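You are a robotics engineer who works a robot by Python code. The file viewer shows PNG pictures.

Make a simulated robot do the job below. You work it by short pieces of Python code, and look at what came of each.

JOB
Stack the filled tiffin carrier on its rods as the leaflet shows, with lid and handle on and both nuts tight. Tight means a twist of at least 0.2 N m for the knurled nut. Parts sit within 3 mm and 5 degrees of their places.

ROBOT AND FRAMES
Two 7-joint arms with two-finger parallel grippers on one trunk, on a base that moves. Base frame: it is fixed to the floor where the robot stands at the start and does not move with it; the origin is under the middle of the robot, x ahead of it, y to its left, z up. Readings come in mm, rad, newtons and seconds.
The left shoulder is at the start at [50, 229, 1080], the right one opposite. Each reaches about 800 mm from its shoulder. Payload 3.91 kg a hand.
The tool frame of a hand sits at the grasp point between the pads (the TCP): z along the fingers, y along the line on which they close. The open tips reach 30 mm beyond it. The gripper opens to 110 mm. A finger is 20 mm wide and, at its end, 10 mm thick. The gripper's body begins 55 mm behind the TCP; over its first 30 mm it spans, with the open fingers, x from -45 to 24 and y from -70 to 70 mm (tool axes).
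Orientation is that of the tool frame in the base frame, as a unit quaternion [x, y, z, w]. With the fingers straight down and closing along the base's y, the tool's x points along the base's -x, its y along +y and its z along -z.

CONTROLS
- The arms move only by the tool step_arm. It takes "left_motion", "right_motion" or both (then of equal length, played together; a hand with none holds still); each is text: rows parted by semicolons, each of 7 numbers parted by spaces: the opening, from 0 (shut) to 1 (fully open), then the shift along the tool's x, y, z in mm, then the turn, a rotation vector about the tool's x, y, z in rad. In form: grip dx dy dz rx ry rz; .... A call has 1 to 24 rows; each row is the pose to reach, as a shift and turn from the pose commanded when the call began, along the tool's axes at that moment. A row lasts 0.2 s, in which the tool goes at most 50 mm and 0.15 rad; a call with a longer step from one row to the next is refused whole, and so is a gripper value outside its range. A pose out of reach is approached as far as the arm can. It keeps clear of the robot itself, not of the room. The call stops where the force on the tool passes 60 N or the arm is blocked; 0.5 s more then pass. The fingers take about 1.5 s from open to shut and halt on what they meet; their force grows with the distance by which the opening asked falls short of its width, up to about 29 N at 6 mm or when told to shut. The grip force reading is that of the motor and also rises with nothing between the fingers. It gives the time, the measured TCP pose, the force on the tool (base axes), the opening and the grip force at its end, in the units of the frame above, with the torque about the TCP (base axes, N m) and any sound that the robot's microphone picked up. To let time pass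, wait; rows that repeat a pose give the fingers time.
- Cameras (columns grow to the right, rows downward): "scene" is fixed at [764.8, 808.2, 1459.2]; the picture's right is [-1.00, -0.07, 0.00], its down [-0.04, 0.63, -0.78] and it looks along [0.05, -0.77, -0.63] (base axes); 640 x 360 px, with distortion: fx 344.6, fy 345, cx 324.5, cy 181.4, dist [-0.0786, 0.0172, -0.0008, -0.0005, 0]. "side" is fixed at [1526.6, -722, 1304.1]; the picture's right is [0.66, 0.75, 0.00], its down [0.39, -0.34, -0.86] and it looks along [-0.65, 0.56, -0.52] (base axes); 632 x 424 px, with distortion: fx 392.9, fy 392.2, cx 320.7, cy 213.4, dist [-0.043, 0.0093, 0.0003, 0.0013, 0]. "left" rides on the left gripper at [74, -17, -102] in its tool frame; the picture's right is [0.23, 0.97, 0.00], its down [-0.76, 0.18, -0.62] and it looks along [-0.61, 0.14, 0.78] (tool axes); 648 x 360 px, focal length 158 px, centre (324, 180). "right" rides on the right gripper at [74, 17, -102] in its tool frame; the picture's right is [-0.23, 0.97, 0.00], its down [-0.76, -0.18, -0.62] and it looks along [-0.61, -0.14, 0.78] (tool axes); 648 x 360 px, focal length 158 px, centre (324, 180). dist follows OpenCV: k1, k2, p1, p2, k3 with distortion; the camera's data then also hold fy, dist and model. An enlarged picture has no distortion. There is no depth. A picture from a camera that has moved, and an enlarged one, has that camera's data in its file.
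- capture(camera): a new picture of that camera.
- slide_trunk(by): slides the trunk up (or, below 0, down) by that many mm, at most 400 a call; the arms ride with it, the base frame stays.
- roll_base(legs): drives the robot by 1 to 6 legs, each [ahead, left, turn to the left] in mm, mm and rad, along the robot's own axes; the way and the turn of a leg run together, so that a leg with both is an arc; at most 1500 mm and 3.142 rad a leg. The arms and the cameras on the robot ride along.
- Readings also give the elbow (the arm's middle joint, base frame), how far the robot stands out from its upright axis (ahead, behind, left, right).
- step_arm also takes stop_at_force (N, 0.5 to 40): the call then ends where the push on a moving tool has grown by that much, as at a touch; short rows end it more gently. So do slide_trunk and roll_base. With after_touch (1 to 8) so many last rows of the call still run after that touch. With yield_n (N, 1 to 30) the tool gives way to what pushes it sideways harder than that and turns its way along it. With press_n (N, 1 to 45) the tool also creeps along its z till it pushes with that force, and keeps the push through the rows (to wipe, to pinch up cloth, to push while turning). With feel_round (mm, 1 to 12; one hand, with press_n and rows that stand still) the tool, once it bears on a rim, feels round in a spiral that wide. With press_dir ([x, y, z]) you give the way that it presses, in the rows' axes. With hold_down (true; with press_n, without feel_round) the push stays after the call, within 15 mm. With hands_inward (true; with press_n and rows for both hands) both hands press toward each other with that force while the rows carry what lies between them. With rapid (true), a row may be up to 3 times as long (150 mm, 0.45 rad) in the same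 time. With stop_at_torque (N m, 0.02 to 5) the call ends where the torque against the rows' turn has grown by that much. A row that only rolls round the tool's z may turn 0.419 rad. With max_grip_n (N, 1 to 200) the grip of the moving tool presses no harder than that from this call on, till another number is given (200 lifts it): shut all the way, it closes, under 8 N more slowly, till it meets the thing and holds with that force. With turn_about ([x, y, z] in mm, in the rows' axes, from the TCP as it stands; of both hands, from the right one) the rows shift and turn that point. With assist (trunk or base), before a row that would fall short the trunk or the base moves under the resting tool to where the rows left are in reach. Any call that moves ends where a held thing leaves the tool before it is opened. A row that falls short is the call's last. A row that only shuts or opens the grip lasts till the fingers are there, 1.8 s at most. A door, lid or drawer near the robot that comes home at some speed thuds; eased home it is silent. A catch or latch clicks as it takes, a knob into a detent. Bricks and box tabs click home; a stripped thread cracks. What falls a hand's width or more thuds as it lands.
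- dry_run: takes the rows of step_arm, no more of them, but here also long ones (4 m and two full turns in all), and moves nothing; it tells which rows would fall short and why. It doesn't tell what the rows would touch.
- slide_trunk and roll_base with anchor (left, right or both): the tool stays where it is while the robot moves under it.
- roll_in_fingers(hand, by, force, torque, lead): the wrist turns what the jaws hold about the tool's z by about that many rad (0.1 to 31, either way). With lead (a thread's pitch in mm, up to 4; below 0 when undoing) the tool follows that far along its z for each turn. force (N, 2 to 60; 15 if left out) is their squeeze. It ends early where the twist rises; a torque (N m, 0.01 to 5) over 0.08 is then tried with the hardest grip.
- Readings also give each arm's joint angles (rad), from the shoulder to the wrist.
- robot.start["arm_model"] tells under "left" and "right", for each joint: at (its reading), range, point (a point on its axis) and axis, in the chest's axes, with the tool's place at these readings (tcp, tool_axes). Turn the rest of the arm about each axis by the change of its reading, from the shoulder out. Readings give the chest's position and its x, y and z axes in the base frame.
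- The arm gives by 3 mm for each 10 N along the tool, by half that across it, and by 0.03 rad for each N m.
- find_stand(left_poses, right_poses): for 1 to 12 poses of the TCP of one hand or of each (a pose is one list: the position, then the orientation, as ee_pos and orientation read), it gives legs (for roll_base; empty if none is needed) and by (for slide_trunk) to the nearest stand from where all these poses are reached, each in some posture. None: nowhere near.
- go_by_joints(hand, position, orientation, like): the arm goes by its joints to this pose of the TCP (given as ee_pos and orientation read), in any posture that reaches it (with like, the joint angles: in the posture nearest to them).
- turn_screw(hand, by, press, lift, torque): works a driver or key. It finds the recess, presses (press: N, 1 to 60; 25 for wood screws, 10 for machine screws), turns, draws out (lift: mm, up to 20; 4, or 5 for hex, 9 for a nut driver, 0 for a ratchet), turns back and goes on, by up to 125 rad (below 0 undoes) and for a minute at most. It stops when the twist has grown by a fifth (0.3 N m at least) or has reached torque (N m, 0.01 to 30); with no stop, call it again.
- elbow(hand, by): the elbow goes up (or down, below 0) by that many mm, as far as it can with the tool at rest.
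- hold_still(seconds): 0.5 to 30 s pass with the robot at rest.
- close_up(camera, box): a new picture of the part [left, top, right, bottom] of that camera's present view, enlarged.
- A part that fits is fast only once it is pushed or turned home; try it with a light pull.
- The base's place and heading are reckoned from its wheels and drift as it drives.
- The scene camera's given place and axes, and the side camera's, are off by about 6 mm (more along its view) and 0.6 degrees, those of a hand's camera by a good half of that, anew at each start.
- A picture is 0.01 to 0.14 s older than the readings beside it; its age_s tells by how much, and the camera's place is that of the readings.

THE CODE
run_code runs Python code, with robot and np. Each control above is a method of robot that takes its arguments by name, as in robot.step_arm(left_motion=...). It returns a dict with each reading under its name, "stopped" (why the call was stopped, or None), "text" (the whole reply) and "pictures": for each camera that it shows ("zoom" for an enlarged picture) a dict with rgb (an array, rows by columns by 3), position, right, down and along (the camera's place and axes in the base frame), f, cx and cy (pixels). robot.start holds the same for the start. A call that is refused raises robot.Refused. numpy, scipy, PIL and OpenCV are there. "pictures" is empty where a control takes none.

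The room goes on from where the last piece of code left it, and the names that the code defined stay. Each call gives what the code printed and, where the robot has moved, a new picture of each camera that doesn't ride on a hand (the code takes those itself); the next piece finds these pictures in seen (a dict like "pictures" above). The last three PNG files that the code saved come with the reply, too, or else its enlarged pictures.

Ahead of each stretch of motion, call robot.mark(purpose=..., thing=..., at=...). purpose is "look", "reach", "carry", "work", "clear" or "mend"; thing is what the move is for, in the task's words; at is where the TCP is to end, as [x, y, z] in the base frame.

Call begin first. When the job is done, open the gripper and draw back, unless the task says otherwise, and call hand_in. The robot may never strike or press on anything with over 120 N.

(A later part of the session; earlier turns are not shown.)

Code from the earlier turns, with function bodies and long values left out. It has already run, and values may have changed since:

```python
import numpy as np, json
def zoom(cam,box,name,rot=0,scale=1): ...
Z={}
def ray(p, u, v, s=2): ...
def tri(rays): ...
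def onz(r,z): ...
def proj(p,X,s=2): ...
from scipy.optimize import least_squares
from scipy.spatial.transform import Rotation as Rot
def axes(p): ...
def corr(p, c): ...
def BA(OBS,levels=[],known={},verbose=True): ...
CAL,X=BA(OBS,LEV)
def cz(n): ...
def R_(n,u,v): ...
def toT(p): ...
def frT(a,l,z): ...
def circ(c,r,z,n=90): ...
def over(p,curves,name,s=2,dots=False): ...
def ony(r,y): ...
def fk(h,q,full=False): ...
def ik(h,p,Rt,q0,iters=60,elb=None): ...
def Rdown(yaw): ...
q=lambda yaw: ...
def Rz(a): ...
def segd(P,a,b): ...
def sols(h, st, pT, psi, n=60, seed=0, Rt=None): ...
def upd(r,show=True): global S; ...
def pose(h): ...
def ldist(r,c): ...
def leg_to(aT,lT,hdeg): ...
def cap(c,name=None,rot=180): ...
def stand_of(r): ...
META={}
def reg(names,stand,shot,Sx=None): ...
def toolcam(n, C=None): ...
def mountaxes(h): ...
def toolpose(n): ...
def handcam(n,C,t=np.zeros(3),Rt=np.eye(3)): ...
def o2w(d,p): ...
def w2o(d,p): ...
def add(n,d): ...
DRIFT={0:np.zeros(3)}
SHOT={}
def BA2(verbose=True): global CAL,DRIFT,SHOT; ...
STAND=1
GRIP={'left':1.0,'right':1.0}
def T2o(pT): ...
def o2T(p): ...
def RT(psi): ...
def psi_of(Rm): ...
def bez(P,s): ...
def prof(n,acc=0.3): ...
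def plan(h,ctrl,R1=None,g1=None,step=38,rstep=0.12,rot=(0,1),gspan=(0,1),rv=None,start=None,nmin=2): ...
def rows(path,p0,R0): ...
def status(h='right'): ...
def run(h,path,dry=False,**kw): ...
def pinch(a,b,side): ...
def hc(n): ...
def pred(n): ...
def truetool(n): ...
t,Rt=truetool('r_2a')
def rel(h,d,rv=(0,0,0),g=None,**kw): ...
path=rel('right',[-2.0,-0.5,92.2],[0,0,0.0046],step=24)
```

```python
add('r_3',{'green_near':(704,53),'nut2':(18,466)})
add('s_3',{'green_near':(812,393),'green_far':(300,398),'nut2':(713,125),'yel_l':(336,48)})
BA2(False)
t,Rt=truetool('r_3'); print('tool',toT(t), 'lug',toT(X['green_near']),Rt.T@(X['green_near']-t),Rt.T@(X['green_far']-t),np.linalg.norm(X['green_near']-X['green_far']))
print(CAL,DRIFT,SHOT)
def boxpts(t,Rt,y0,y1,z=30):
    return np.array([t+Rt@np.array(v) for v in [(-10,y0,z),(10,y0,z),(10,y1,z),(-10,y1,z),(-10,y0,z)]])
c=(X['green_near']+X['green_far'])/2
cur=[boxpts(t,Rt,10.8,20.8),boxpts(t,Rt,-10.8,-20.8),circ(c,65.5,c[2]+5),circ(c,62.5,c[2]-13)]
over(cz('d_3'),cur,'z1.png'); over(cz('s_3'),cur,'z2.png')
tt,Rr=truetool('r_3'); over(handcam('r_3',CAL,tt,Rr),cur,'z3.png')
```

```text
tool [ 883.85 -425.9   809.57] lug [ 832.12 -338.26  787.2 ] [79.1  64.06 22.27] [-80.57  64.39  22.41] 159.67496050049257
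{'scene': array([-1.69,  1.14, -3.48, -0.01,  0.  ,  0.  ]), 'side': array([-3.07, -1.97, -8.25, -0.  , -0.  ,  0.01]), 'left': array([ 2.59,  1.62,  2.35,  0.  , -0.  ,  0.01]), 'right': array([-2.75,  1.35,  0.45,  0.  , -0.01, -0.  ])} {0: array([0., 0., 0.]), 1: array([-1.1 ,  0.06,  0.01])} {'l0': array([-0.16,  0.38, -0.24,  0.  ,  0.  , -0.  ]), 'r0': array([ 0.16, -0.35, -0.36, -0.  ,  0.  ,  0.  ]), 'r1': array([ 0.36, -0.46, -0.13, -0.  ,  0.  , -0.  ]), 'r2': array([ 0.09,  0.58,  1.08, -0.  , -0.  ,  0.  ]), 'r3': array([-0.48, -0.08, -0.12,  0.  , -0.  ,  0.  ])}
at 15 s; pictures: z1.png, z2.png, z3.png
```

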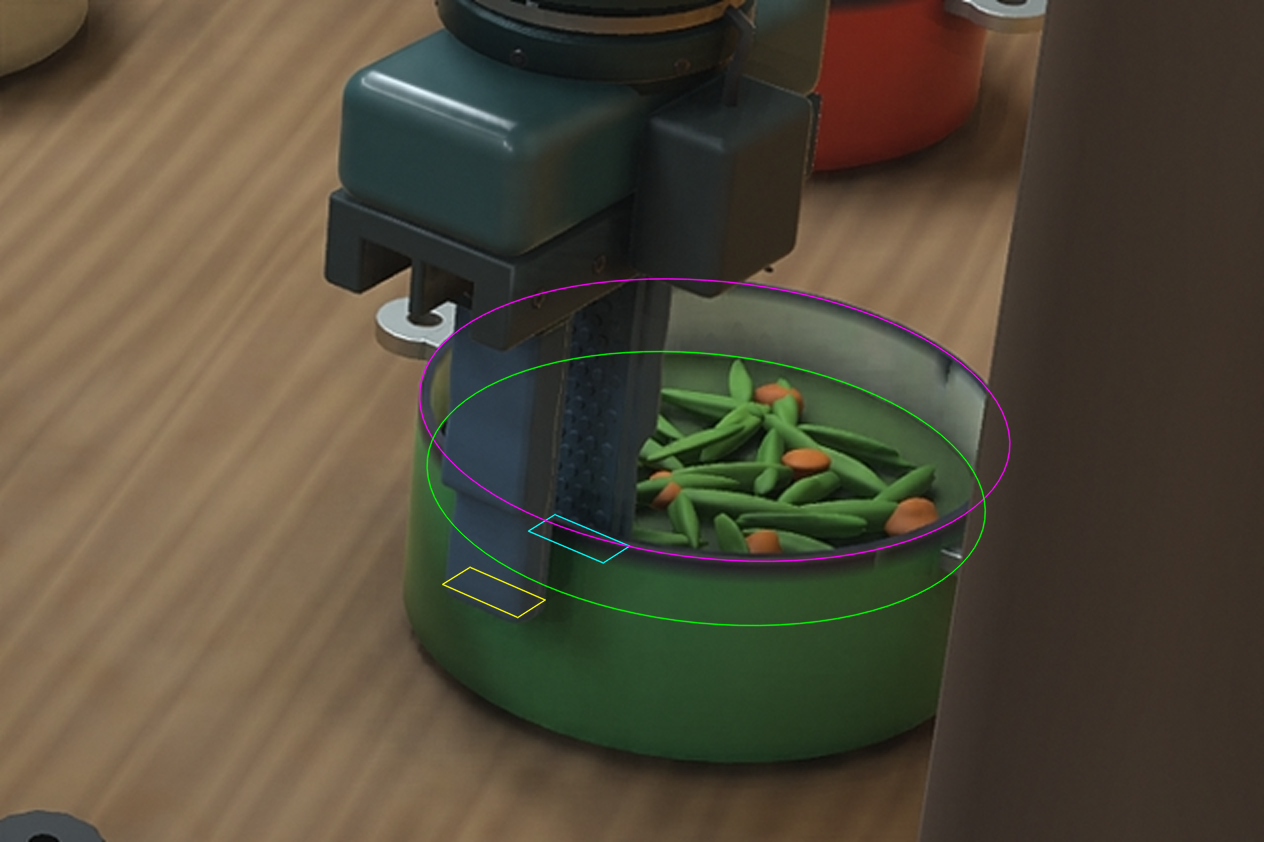

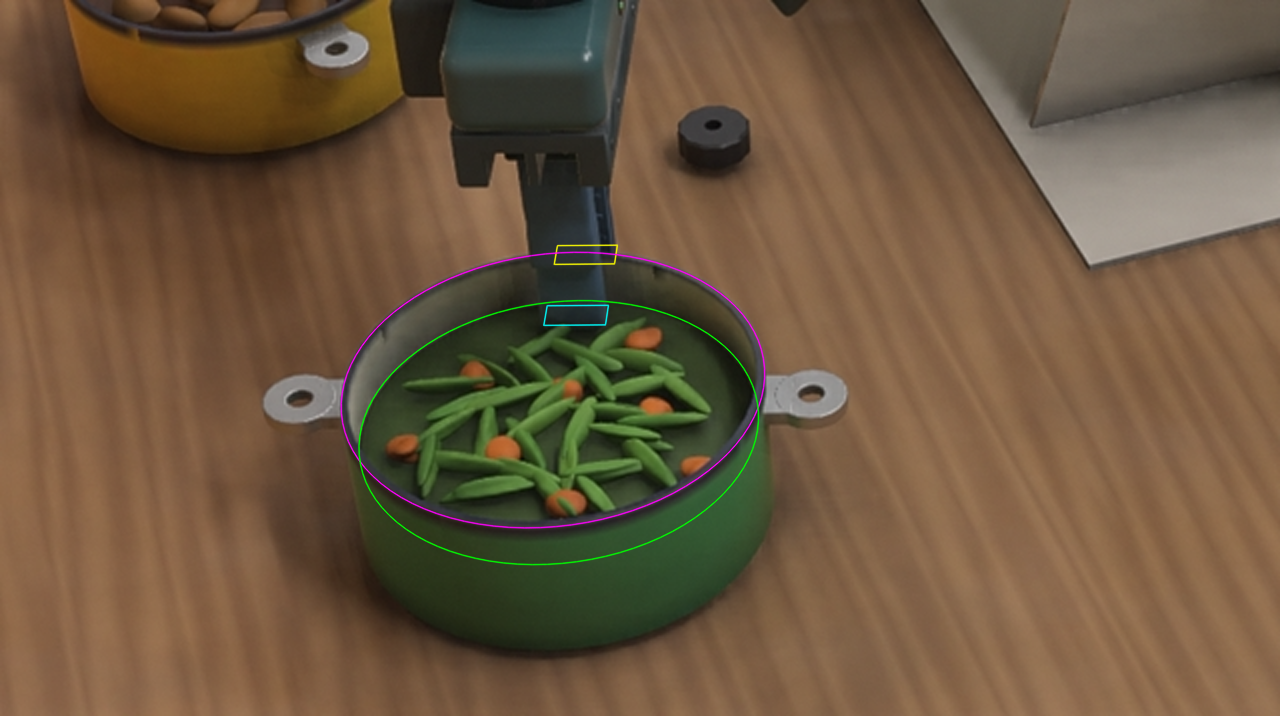

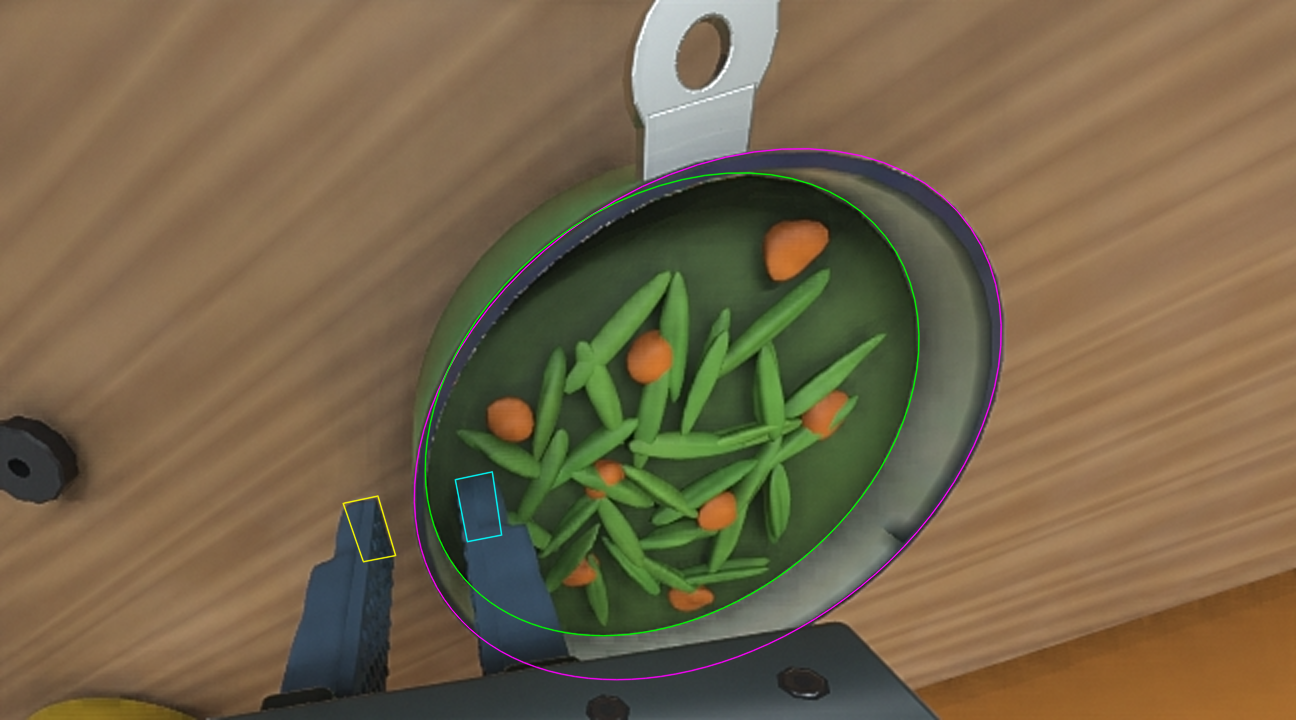

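```python
def raw(h,txt,**kw):
    r=upd(robot.step_arm(**{h+'_motion':txt},**kw)); GRIP[h]=float(txt.split(';')[-1].split()[0])
    extra=[l for l in r['text'].split('\n') if not any(l.startswith(s) for s in('t:','left_','right_','trunk travel','robot x','stands out','chest ','stops so far'))]
    if extra: print(extra)
    status(h); return r
r=raw('right','0.15 0.4 0 -2.2 0 0 0; 0 0.4 0 -2.2 0 0 0; 0 0.4 0 -2.2 0 0 0')
robot.mark(purpose='carry',thing='green tin',at=list(T2o((537,-124,860))))
r=raw('right','0 0 0 -2 0 0 0; 0 0 0 -6 0 0 0; 0 0 0 -11 0 0 0; 0 0 0 -15 0 0 0; 0 0 0 -17 0 0 0')
Z['r_4']=zoom('right',[230,0,560,215],'z1.png',scale=2); reg(['r_4'],1,'r4')
Z['d_4']=zoom('side',[360,165,435,235],'z2.png',scale=2)
Z['s_4']=zoom('scene',[225,150,335,225],'z3.png',scale=2)
```

```text
t 16.2 stopped None
["right joints allow a turn about the tool's z of: [5.236, -0.698]"]
right T [ 883.73 -425.82  810.  ] psi -200.47 z axis [0.04 0.11] F [1.2, 0.3, 0.3] tq [0.02, -0.02, -0.02] w 3.5 gf 28.6
   q [1.178, 0.602, -1.634, 0.787, -1.604, 1.141, -2.192] sh [ 358.   -506.82 1230.  ] elbow [ 647.43 -557.63 1125.5 ] leaf clear 49 rod clear 290
t 17.5 stopped None
["right joints allow a turn about the tool's z of: [5.061, -0.698]"]
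right T [ 882.43 -426.98  826.8 ] psi -200.47 z axis [-0.18 -0.42] F [0.0, 0.6, -3.7] tq [-0.21, -0.01, 0.02] w 3.5 gf 29.7
   q [1.208, 0.628, -1.637, 0.841, -1.613, 1.175, -2.164] sh [ 358.4  -506.9  1229.93] elbow [ 648.48 -568.56 1137.1 ] leaf clear 61 rod clear 296
at 18 s; pictures: scene, side, z1.png, z2.png, z3.png
```

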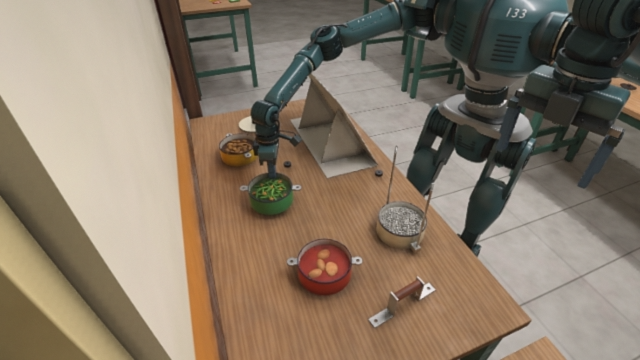

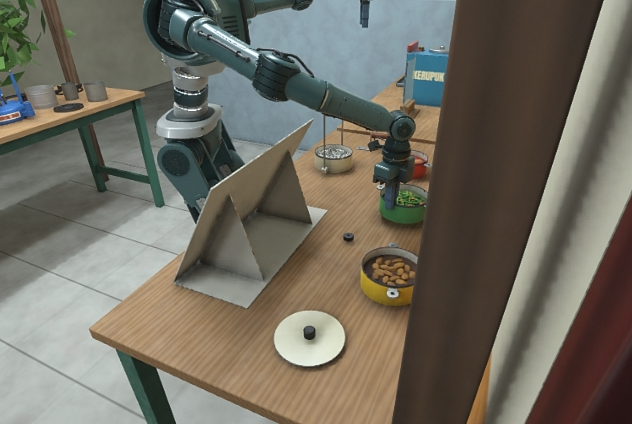

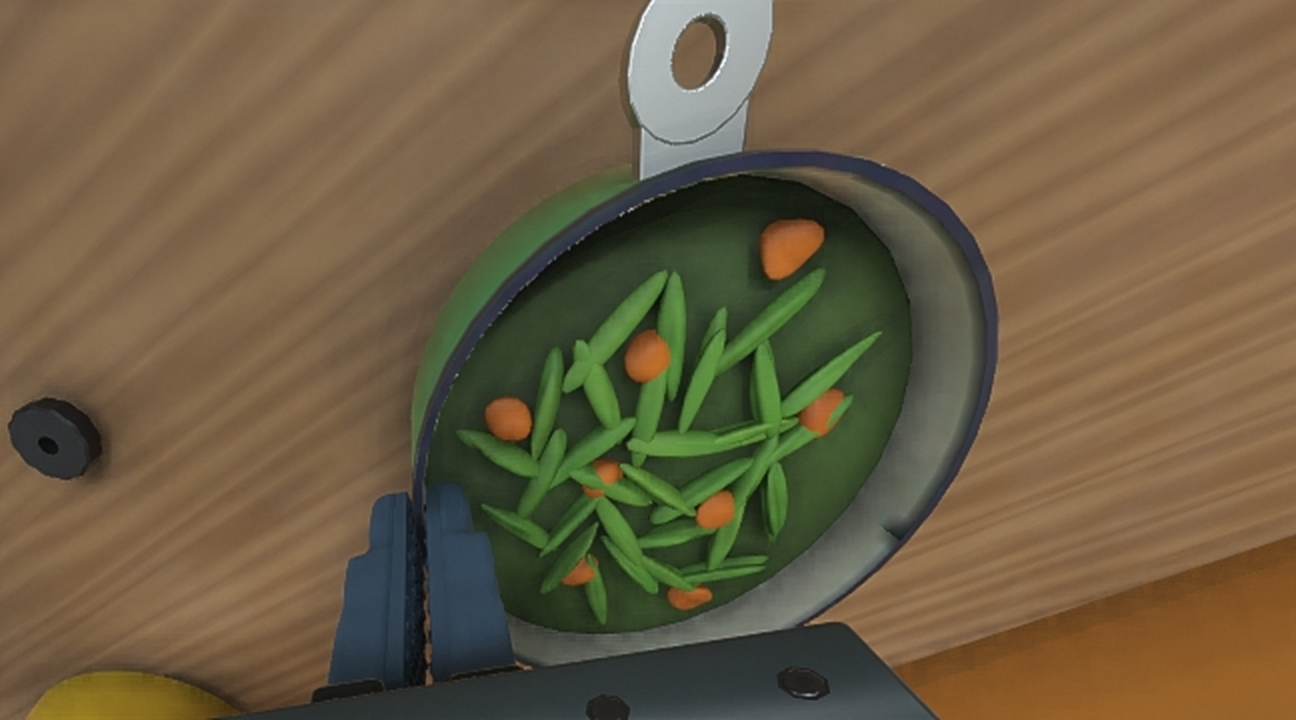

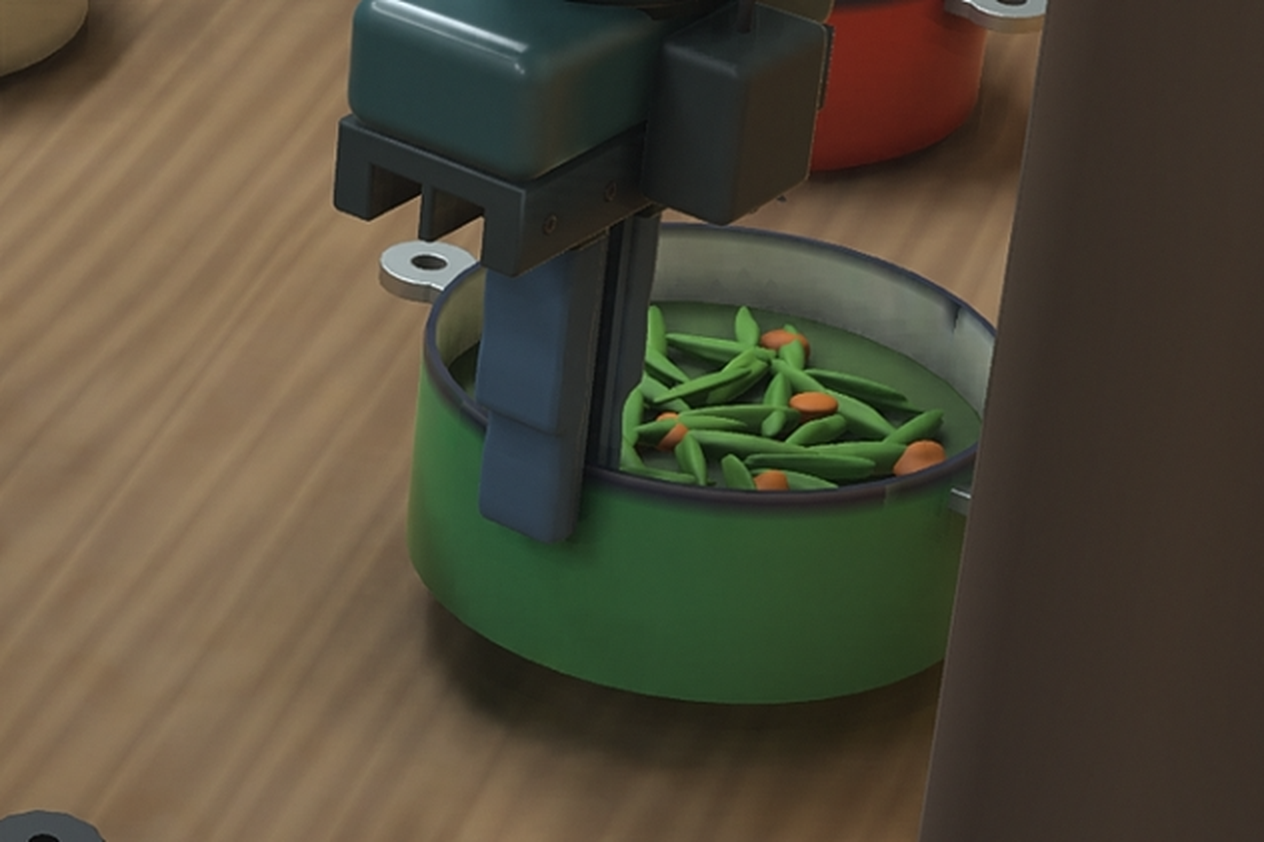

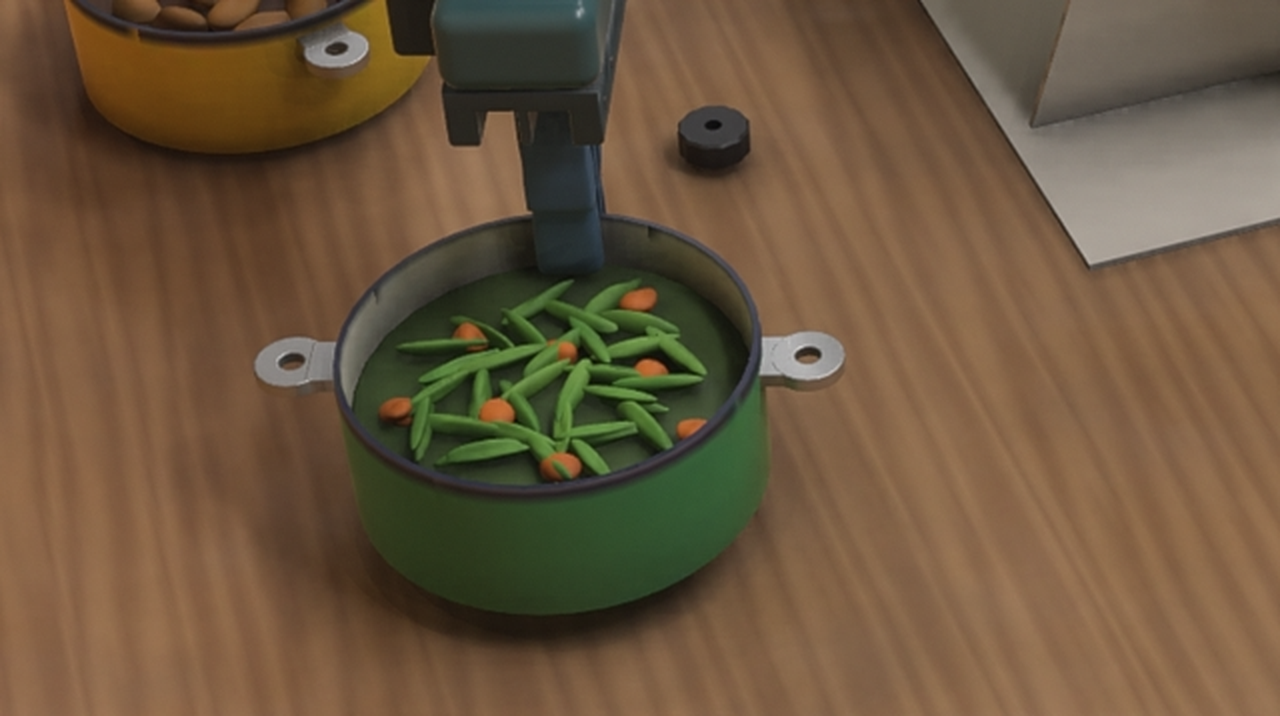

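```python
RC=toT((X['rodL_top']+X['rodR_top'])/2); dR=toT(X['rodL_top']-X['rodR_top']); psiR=np.degrees(np.arctan2(dR[1],dR[0])); print(RC,psiR,np.linalg.norm(dR))
TIN=np.array([[65.5*np.cos(a),64+65.5*np.sin(a),z] for a in np.linspace(0,6.28,24) for z in(17,45,72)]+[[r*np.cos(a),64+r*np.sin(a),72] for r in(0,20,40) for a in np.linspace(0,6.28,12)]+[[s*80,64,27] for s in(1,-1)])
HAND=np.array([[x,y,z] for x in(-24,24) for y in np.linspace(-70,70,8) for z in(-55,-85,-110)]+[[-46,y,z] for y in(-20,20) for z in(-65,-110)]+[[x,y,z] for x in(60,95) for y in(0,35) for z in(-90,-120)]+[[x,y,z] for x in(-10,10) for y in(-14,14) for z in(30,0,-30)])
from scipy.spatial import cKDTree
LEAFd=np.array([[515+(665-515)*s,l,740+262*s] for s in np.linspace(0,1,60) for l in np.linspace(-840,-420,85)])
RODd=np.array([[602,l,z] for l in(-44.2,-204.2) for z in np.linspace(760,975,60)])
kL,kR=cKDTree(LEAFd),cKDTree(RODd)
def check(path,held=None):
    out=[]
    for p,Rm,g in path:
        H=np.array([o2T(p+Rm@v) for v in HAND]); row=[*o2T(p),kL.query(H)[0].min(),kR.query(H)[0].min()]
        if held is not None:
            T=np.array([o2T(p+Rm@v) for v in held]); row+=[kL.query(T)[0].min(),kR.query(T)[0].min(),T[:,2].min()]
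        out.append(row)
    print(np.round(np.array(out)).astype(int))
tg=(RC[0]-63.7,RC[1]+0.5)
path=plan('right',[T2o((890,-400,1040)),T2o((800,-200,1120)),T2o((tg[0],tg[1],1150)),T2o((tg[0],tg[1],1120)),T2o((tg[0],tg[1],1014))],RT(psiR),step=42,rot=(0.05,0.8))
check(path,TIN); run('right',path,dry=True)
```

```text
[ 602.1  -124.18  975.16] 89.90374733475188 159.92783422692926
[[ 883 -426  832  141  256  249  265  759]
 [ 883 -424  847  137  255  242  264  774]
 [ 882 -419  868  135  252  233  261  795]
 [ 880 -410  896  138  246  222  257  823]
 [ 875 -396  927  144  239  208  251  854]
 [ 865 -377  959  143  232  198  242  886]
 [ 851 -355  988  133  223  190  231  916]
 [ 834 -332 1015  135  218  186  221  942]
 [ 813 -308 1037  148  216  185  203  965]
 [ 789 -283 1057  157  194  182  180  984]
 [ 763 -259 1074  173  168  179  157 1001]
 [ 735 -236 1088  189  145  178  134 1015]
 [ 705 -213 1099  207  128  180  112 1027]
 [ 673 -192 1107  229  118  185   93 1035]
 [ 640 -172 1112  253  112  194   78 1040]
 [ 605 -153 1112  273  116  205   68 1040]
 [ 572 -137 1104  293  115  218   58 1032]
 [ 548 -127 1082  302  110  226   37 1010]
 [ 540 -124 1055  296   99  226   17  983]
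 [ 539 -124 1033  288   90  223   14  961]
 [ 538 -124 1019  284   87  222   14  947]
 [ 538 -124 1014  283   86  221   12  942]]
22 rows; every row is in reach
at 18 s; pictures: scene, side
```

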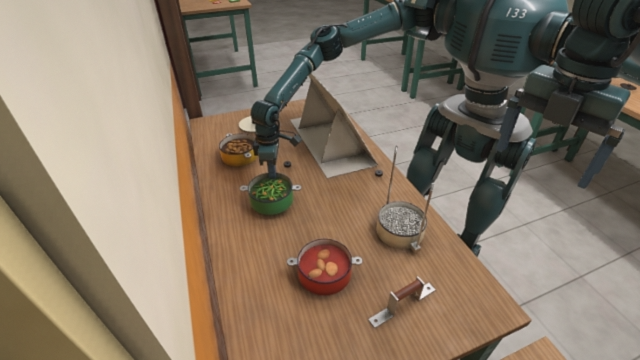

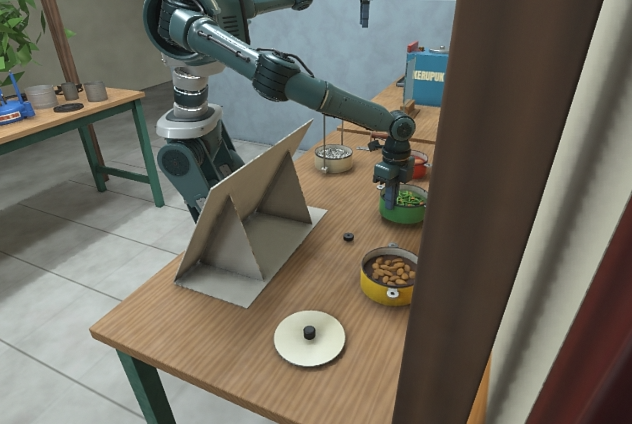

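```python
r=run('right',path)
def zat(cam,Pw,name,half=53,key=None):
    base={'scene':robot.start['pictures']['scene'],'side':robot.start['pictures']['side']}[cam]
    c=corr(base,CAL[cam]); v=Pw-c['position']; x=(v@c['right'])/(v@c['along']); y=(v@c['down'])/(v@c['along'])
    r2=x*x+y*y; k=1+c['dist'][0]*r2+c['dist'][1]*r2*r2
    u=c['cx']+c['f']*x*k; w=c['cy']+c['f']*y*k; hh=half*base['rgb'].shape[0]/base['rgb'].shape[1]
    return zoom(cam,[round(u-half),round(w-hh),round(u+half),round(w+hh)],name,scale=2)
RW=(X['rodL_top']+X['rodR_top'])/2
Z['s_5']=zat('scene',RW,'z1.png',65); Z['d_5']=zat('side',RW,'z2.png',45)
Z['r_5']=zoom('right',[260,0,520,145],'z3.png',scale=2); reg(['r_5'],1,'r5')
pred('s_5');pred('d_5');pred('r_5')
```

```text
t 22.6 stopped None
["right joints allow a turn about the tool's z of: [2.443, -3.316]"]
right T [ 540.19 -124.94 1013.2 ] psi 90.00 z axis [0.07 0.32] F [-0.2, 0.1, -3.4] tq [-0.09, 0.19, 0.04] w 3.5 gf 28.3
   q [1.56, 0.11, -1.651, 1.742, -1.599, 1.489, 0.449] sh [ 359.38 -506.69 1232.56] elbow [ 651.13 -404.91 1232.1 ] leaf clear 171 rod clear 186
s_5 {'rodR_top': (460.0, 192.4), 'rodL_top': (818.5, 555.3), 'nut1': (289.8, 441.4)}
d_5 {'rodR_top': (498.7, 516.9), 'rodL_top': (759.8, 347.8), 'Lf_tl': (344.3, 712.6)}
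r_5 {'rodL_top': (679.6, 98.7), 'red_near': (1079.6, 19.6), 'blockL': (458.6, 211.4)}
at 23 s; pictures: scene, side, z1.png, z2.png, z3.png
```

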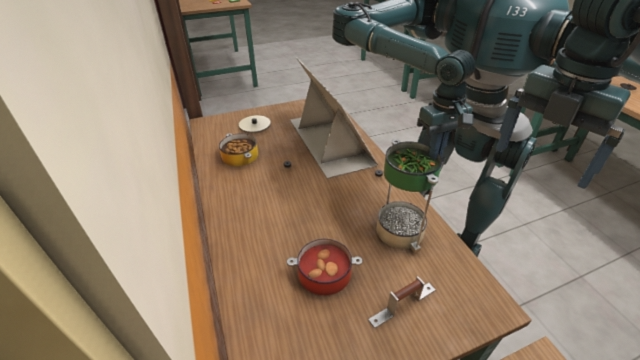

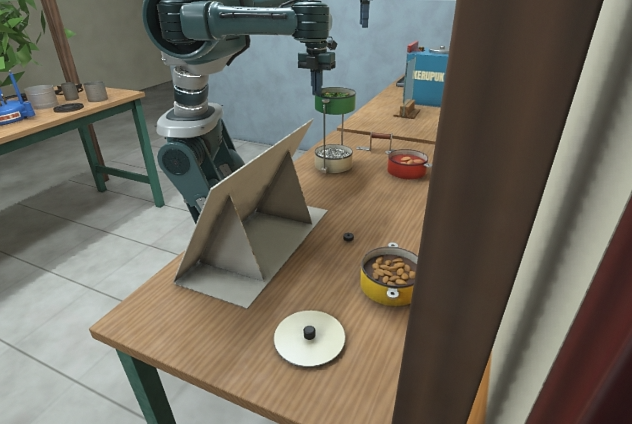

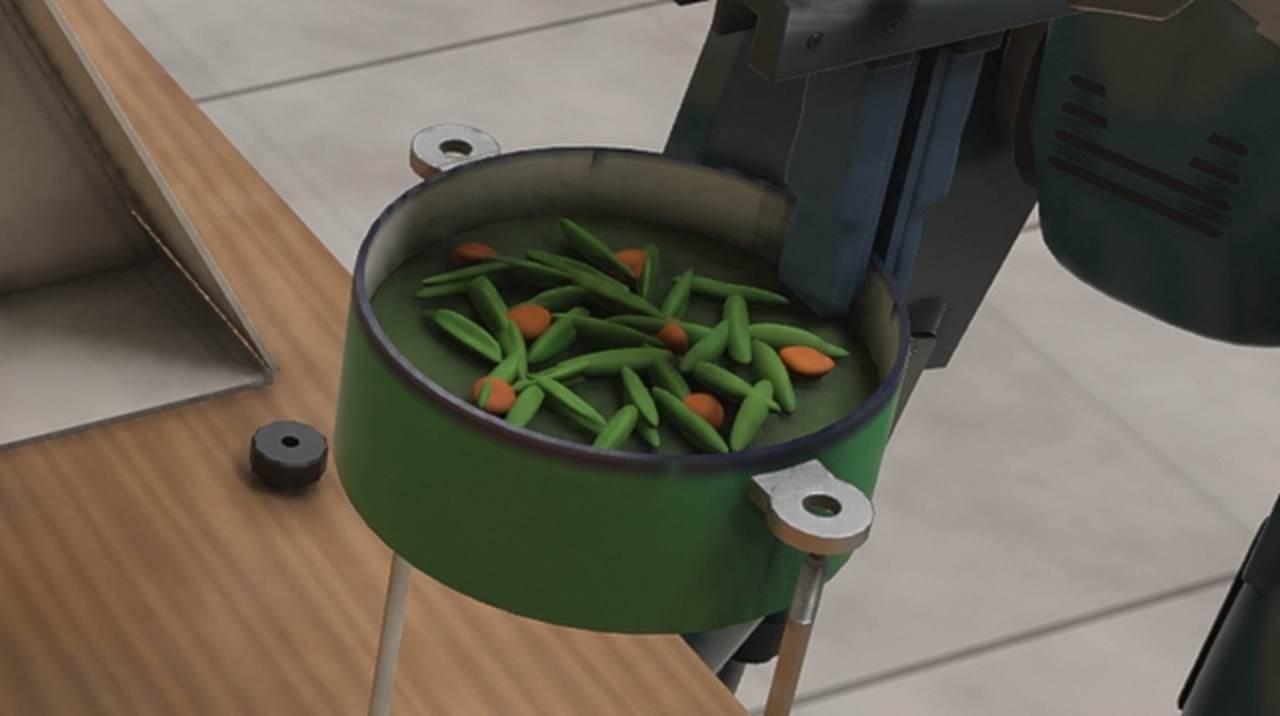

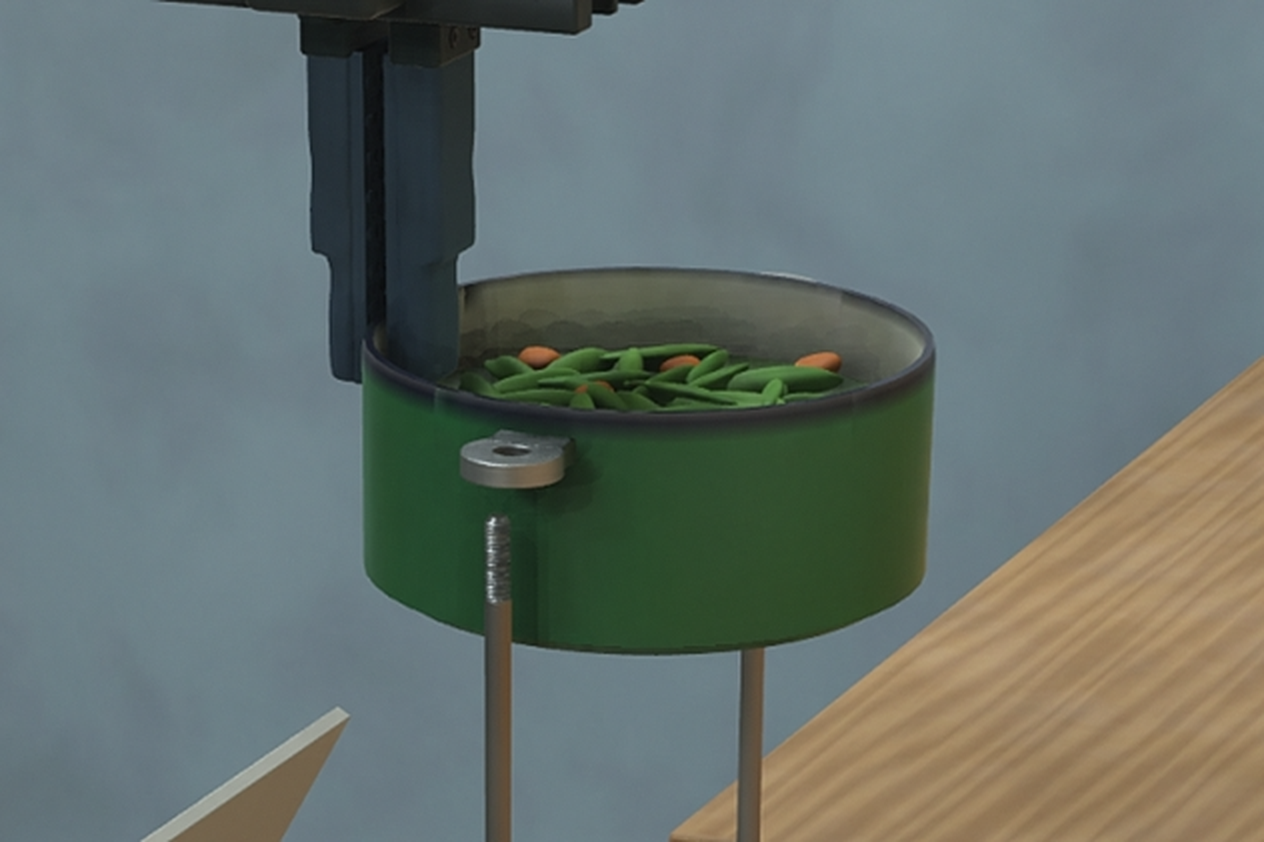

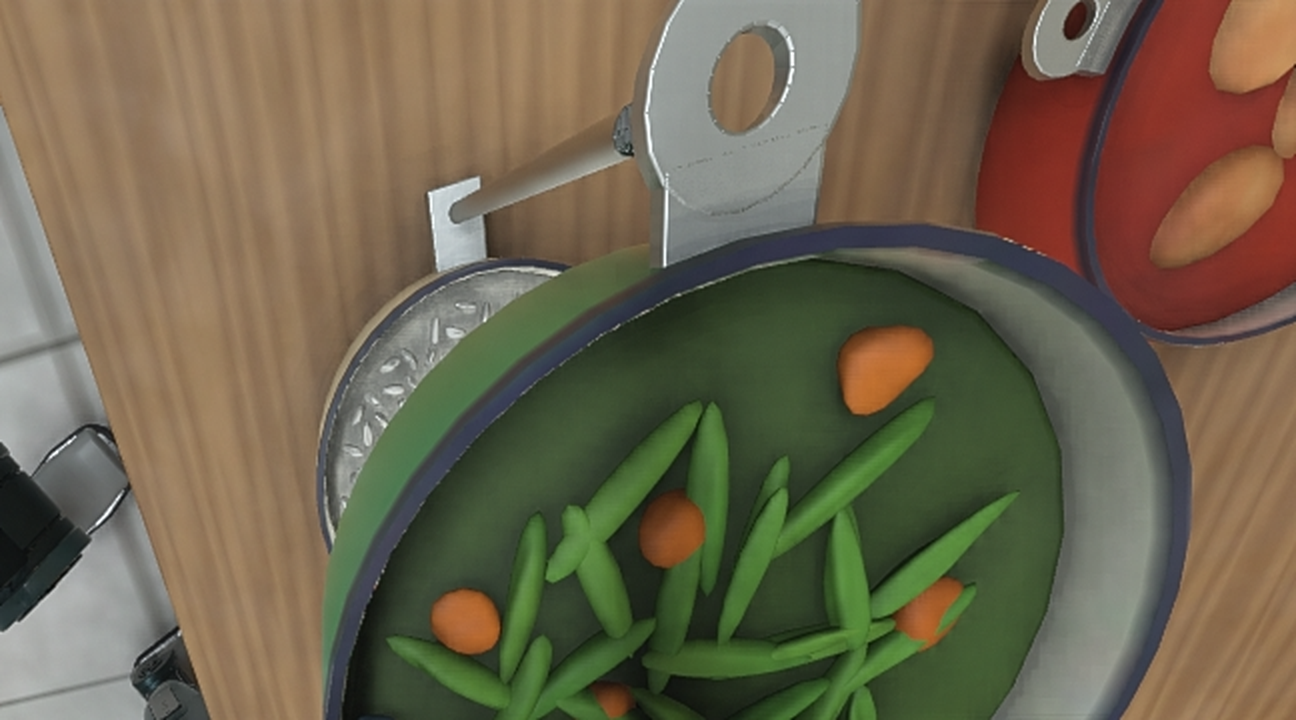

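```python
add('r_5',{'red_near':(1076,19),'blockL':(457,213)})
add('s_5',{'nut1':(290,441)}); add('d_5',{'rodR_top':(498,518)})
BA2(False)
def wc(n):
    if n in META:
        if META[n][1] in SHOT: return handcam(n,CAL,*truetool(n))
        return hc(n)
    return cz(n)
def pairfit(oR,oL,dist=159.9,z0=990,wz=0.6):
    def f(x):
        A,B=x[:3],x[3:]; r=[]
        for P_,o in((A,oR),(B,oL)):
            for n,u,v in o:
                c=wc(n); k=np.linalg.norm(P_-c['position'])/(2*c['f']); r+=list((proj(c,P_)-[u,v])*k/(0.6 if n in META else 0.25))
        r+=[(np.linalg.norm(A-B)-dist)/0.15,(A[2]-B[2])/wz]
        return r
    s=least_squares(f,np.r_[X['rodR_top'][:2],z0,X['rodL_top'][:2],z0]); A,B=s.x[:3],s.x[3:]
    dA,dB=toT(A-X['rodR_top']),toT(B-X['rodL_top'])
    print('R',dA,'L',dB,'res',np.round(s.fun,1)); return dA,dB
dA,dB=pairfit([('s_5',455,148),('d_5',512,450)],[('s_5',821,505),('r_5',751,77)])
t,Rt=truetool('r_5'); print(toT(t),SHOT['r5'],DRIFT)
print(Rt.T@(X['rodL_top']+frT(*dB)-t),Rt.T@(X['rodR_top']+frT(*dA)-t))
```

```text
R [ 3.52 -0.23 14.95] L [ 2.74 -0.37 15.23] res [ 0.2 -1.6  0.4  1.2 -0.3  0.1 -0.9 -1.2 -0.5 -0.6]
[ 541.35 -124.42 1013.19] [ 0.15  0.04  0.14  0.   -0.   -0.  ] {0: array([0., 0., 0.]), 1: array([-0.9 ,  0.22,  0.01])}
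[79.79 63.62 23.2 ] [-80.04  64.11  22.92]
at 23 s; pictures: none, as the robot has not moved
```

```python
def dT(h,d,yaw=0,g=None,**kw):
    p0,R0=pose(h); dv=Rz(-DRIFT[STAND][2])@frT(*d)
    return plan(h,[p0+dv],Rz(yaw)@R0,g,**kw)
r=run('right',dT('right',(-3.1,0.6,-7),-0.0049,step=4))
Z['s_6']=zat('scene',RW,'z1.png',53); Z['d_6']=zat('side',RW,'z2.png',45)
Z['r_6']=zoom('right',[260,0,520,145],'z3.png',scale=2); reg(['r_6'],1,'r6')
```

```text
t 23.2 stopped None
["right joints allow a turn about the tool's z of: [2.618, -3.316]"]
right T [ 536.79 -124.15 1008.2 ] psi 89.96 z axis [0.07 0.32] F [1.3, 0.2, -3.4] tq [-0.07, 0.17, 0.0] w 3.5 gf 29.2
   q [1.55, 0.105, -1.662, 1.745, -1.611, 1.48, 0.457] sh [ 359.36 -506.45 1232.58] elbow [ 648.7  -401.66 1225.  ] leaf clear 164 rod clear 181
at 23 s; pictures: scene, side, z1.png, z2.png, z3.png
```

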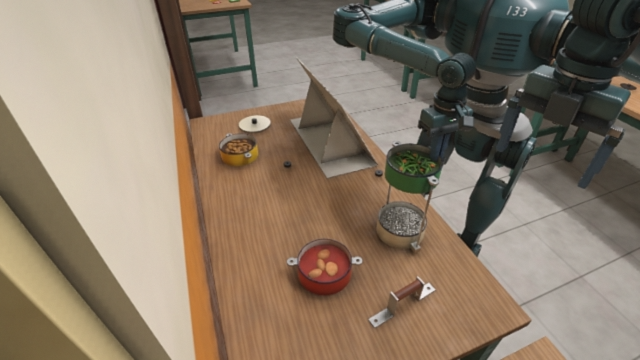

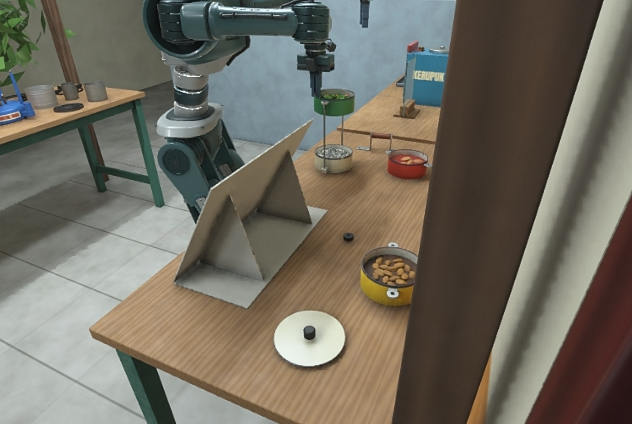

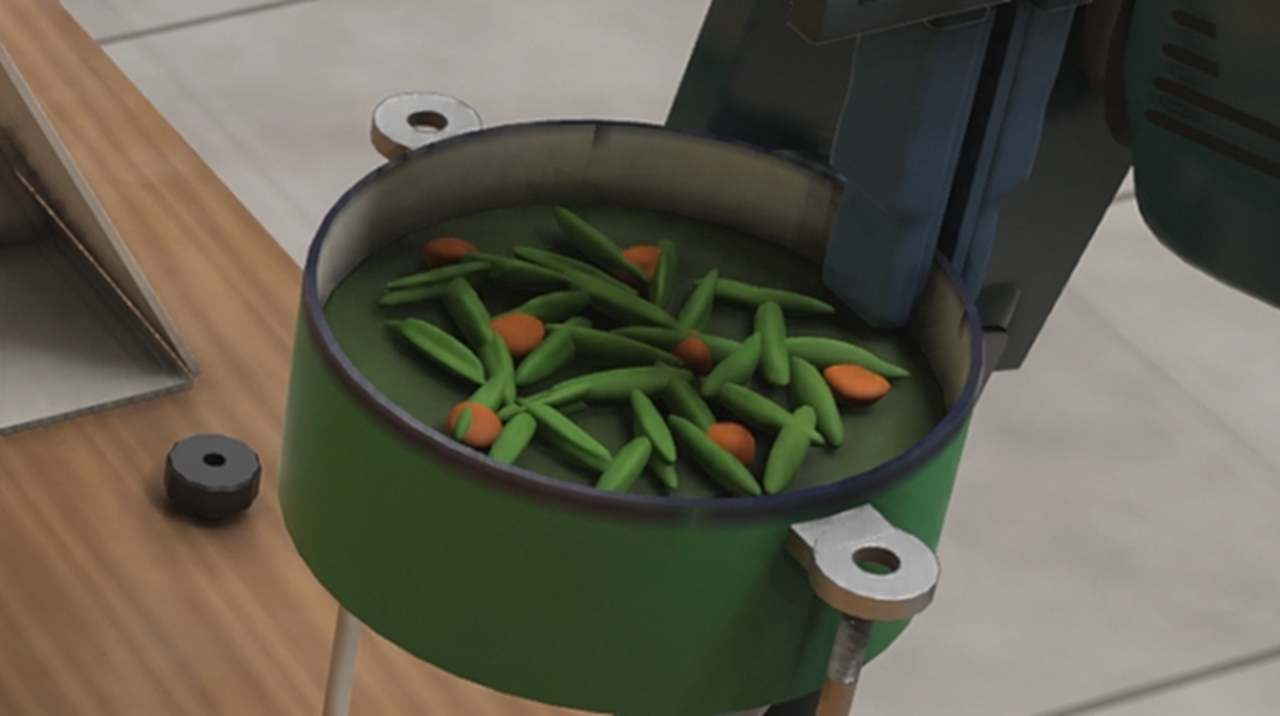

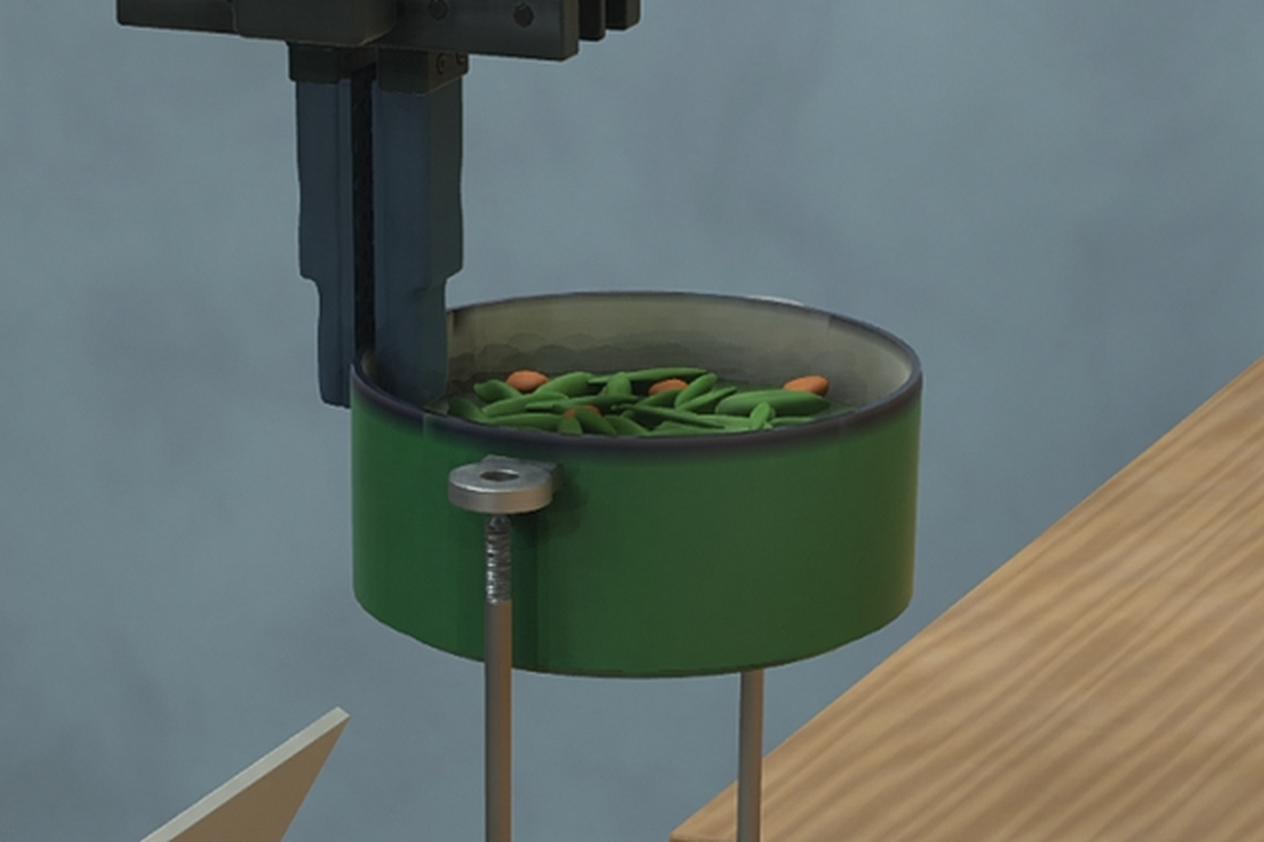

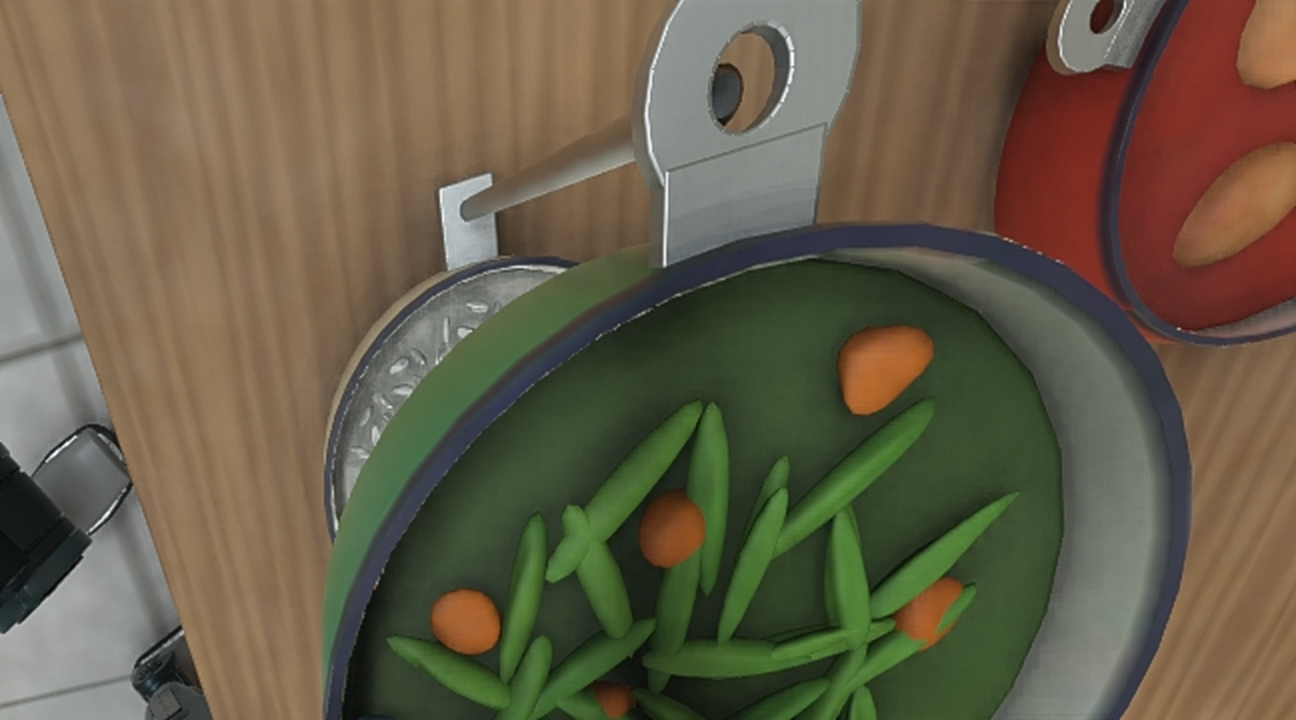

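```python
add('r_6',{'red_near':(1103,14),'blockL':(468,210),'rodL_top':(724,92)})
BA2(False)
dA,dB=pairfit([('s_6',427,121),('d_6',499,475)],[('s_6',877,560),('r_6',751,77)])
m=(dA+dB)/2
if np.abs(dA[:2]).max()<1.0 and np.abs(dB[:2]).max()<1.0:
    p0,R0=pose('right'); o=Rz(-DRIFT[STAND][2])@frT(-m[0],-m[1],0)
    path=[(p0+o+np.array([0,0,-z]),R0,0) for z in [1.5,3,4.5,6,7.5,9,11,13,16,20,24]]
    r=run('right',path,stop_at_force=3)
    Z['s_7']=zat('scene',RW-[0,0,25],'z1.png',60); Z['d_7']=zat('side',RW-[0,0,25],'z2.png',45)
```

```text
R [0.29 0.27 9.07] L [-0.76  0.2   9.36] res [ 0.6 -1.4  0.8  1.  -0.1  0.3 -0.3 -0.3 -0.2 -0.6]
t 25.9 stopped None
["right joints allow a turn about the tool's z of: [2.618, -3.316]"]
right T [ 536.07 -123.65  984.2 ] psi 89.69 z axis [0.1  0.06] F [0.2, -0.3, -3.9] tq [-0.13, 0.2, -0.01] w 3.5 gf 28.9
   q [1.513, 0.099, -1.698, 1.731, -1.653, 1.449, 0.463] sh [ 359.24 -506.11 1232.59] elbow [ 650.47 -399.71 1213.2 ] leaf clear 152 rod clear 160
at 26 s; pictures: scene, side, z1.png, z2.png
```

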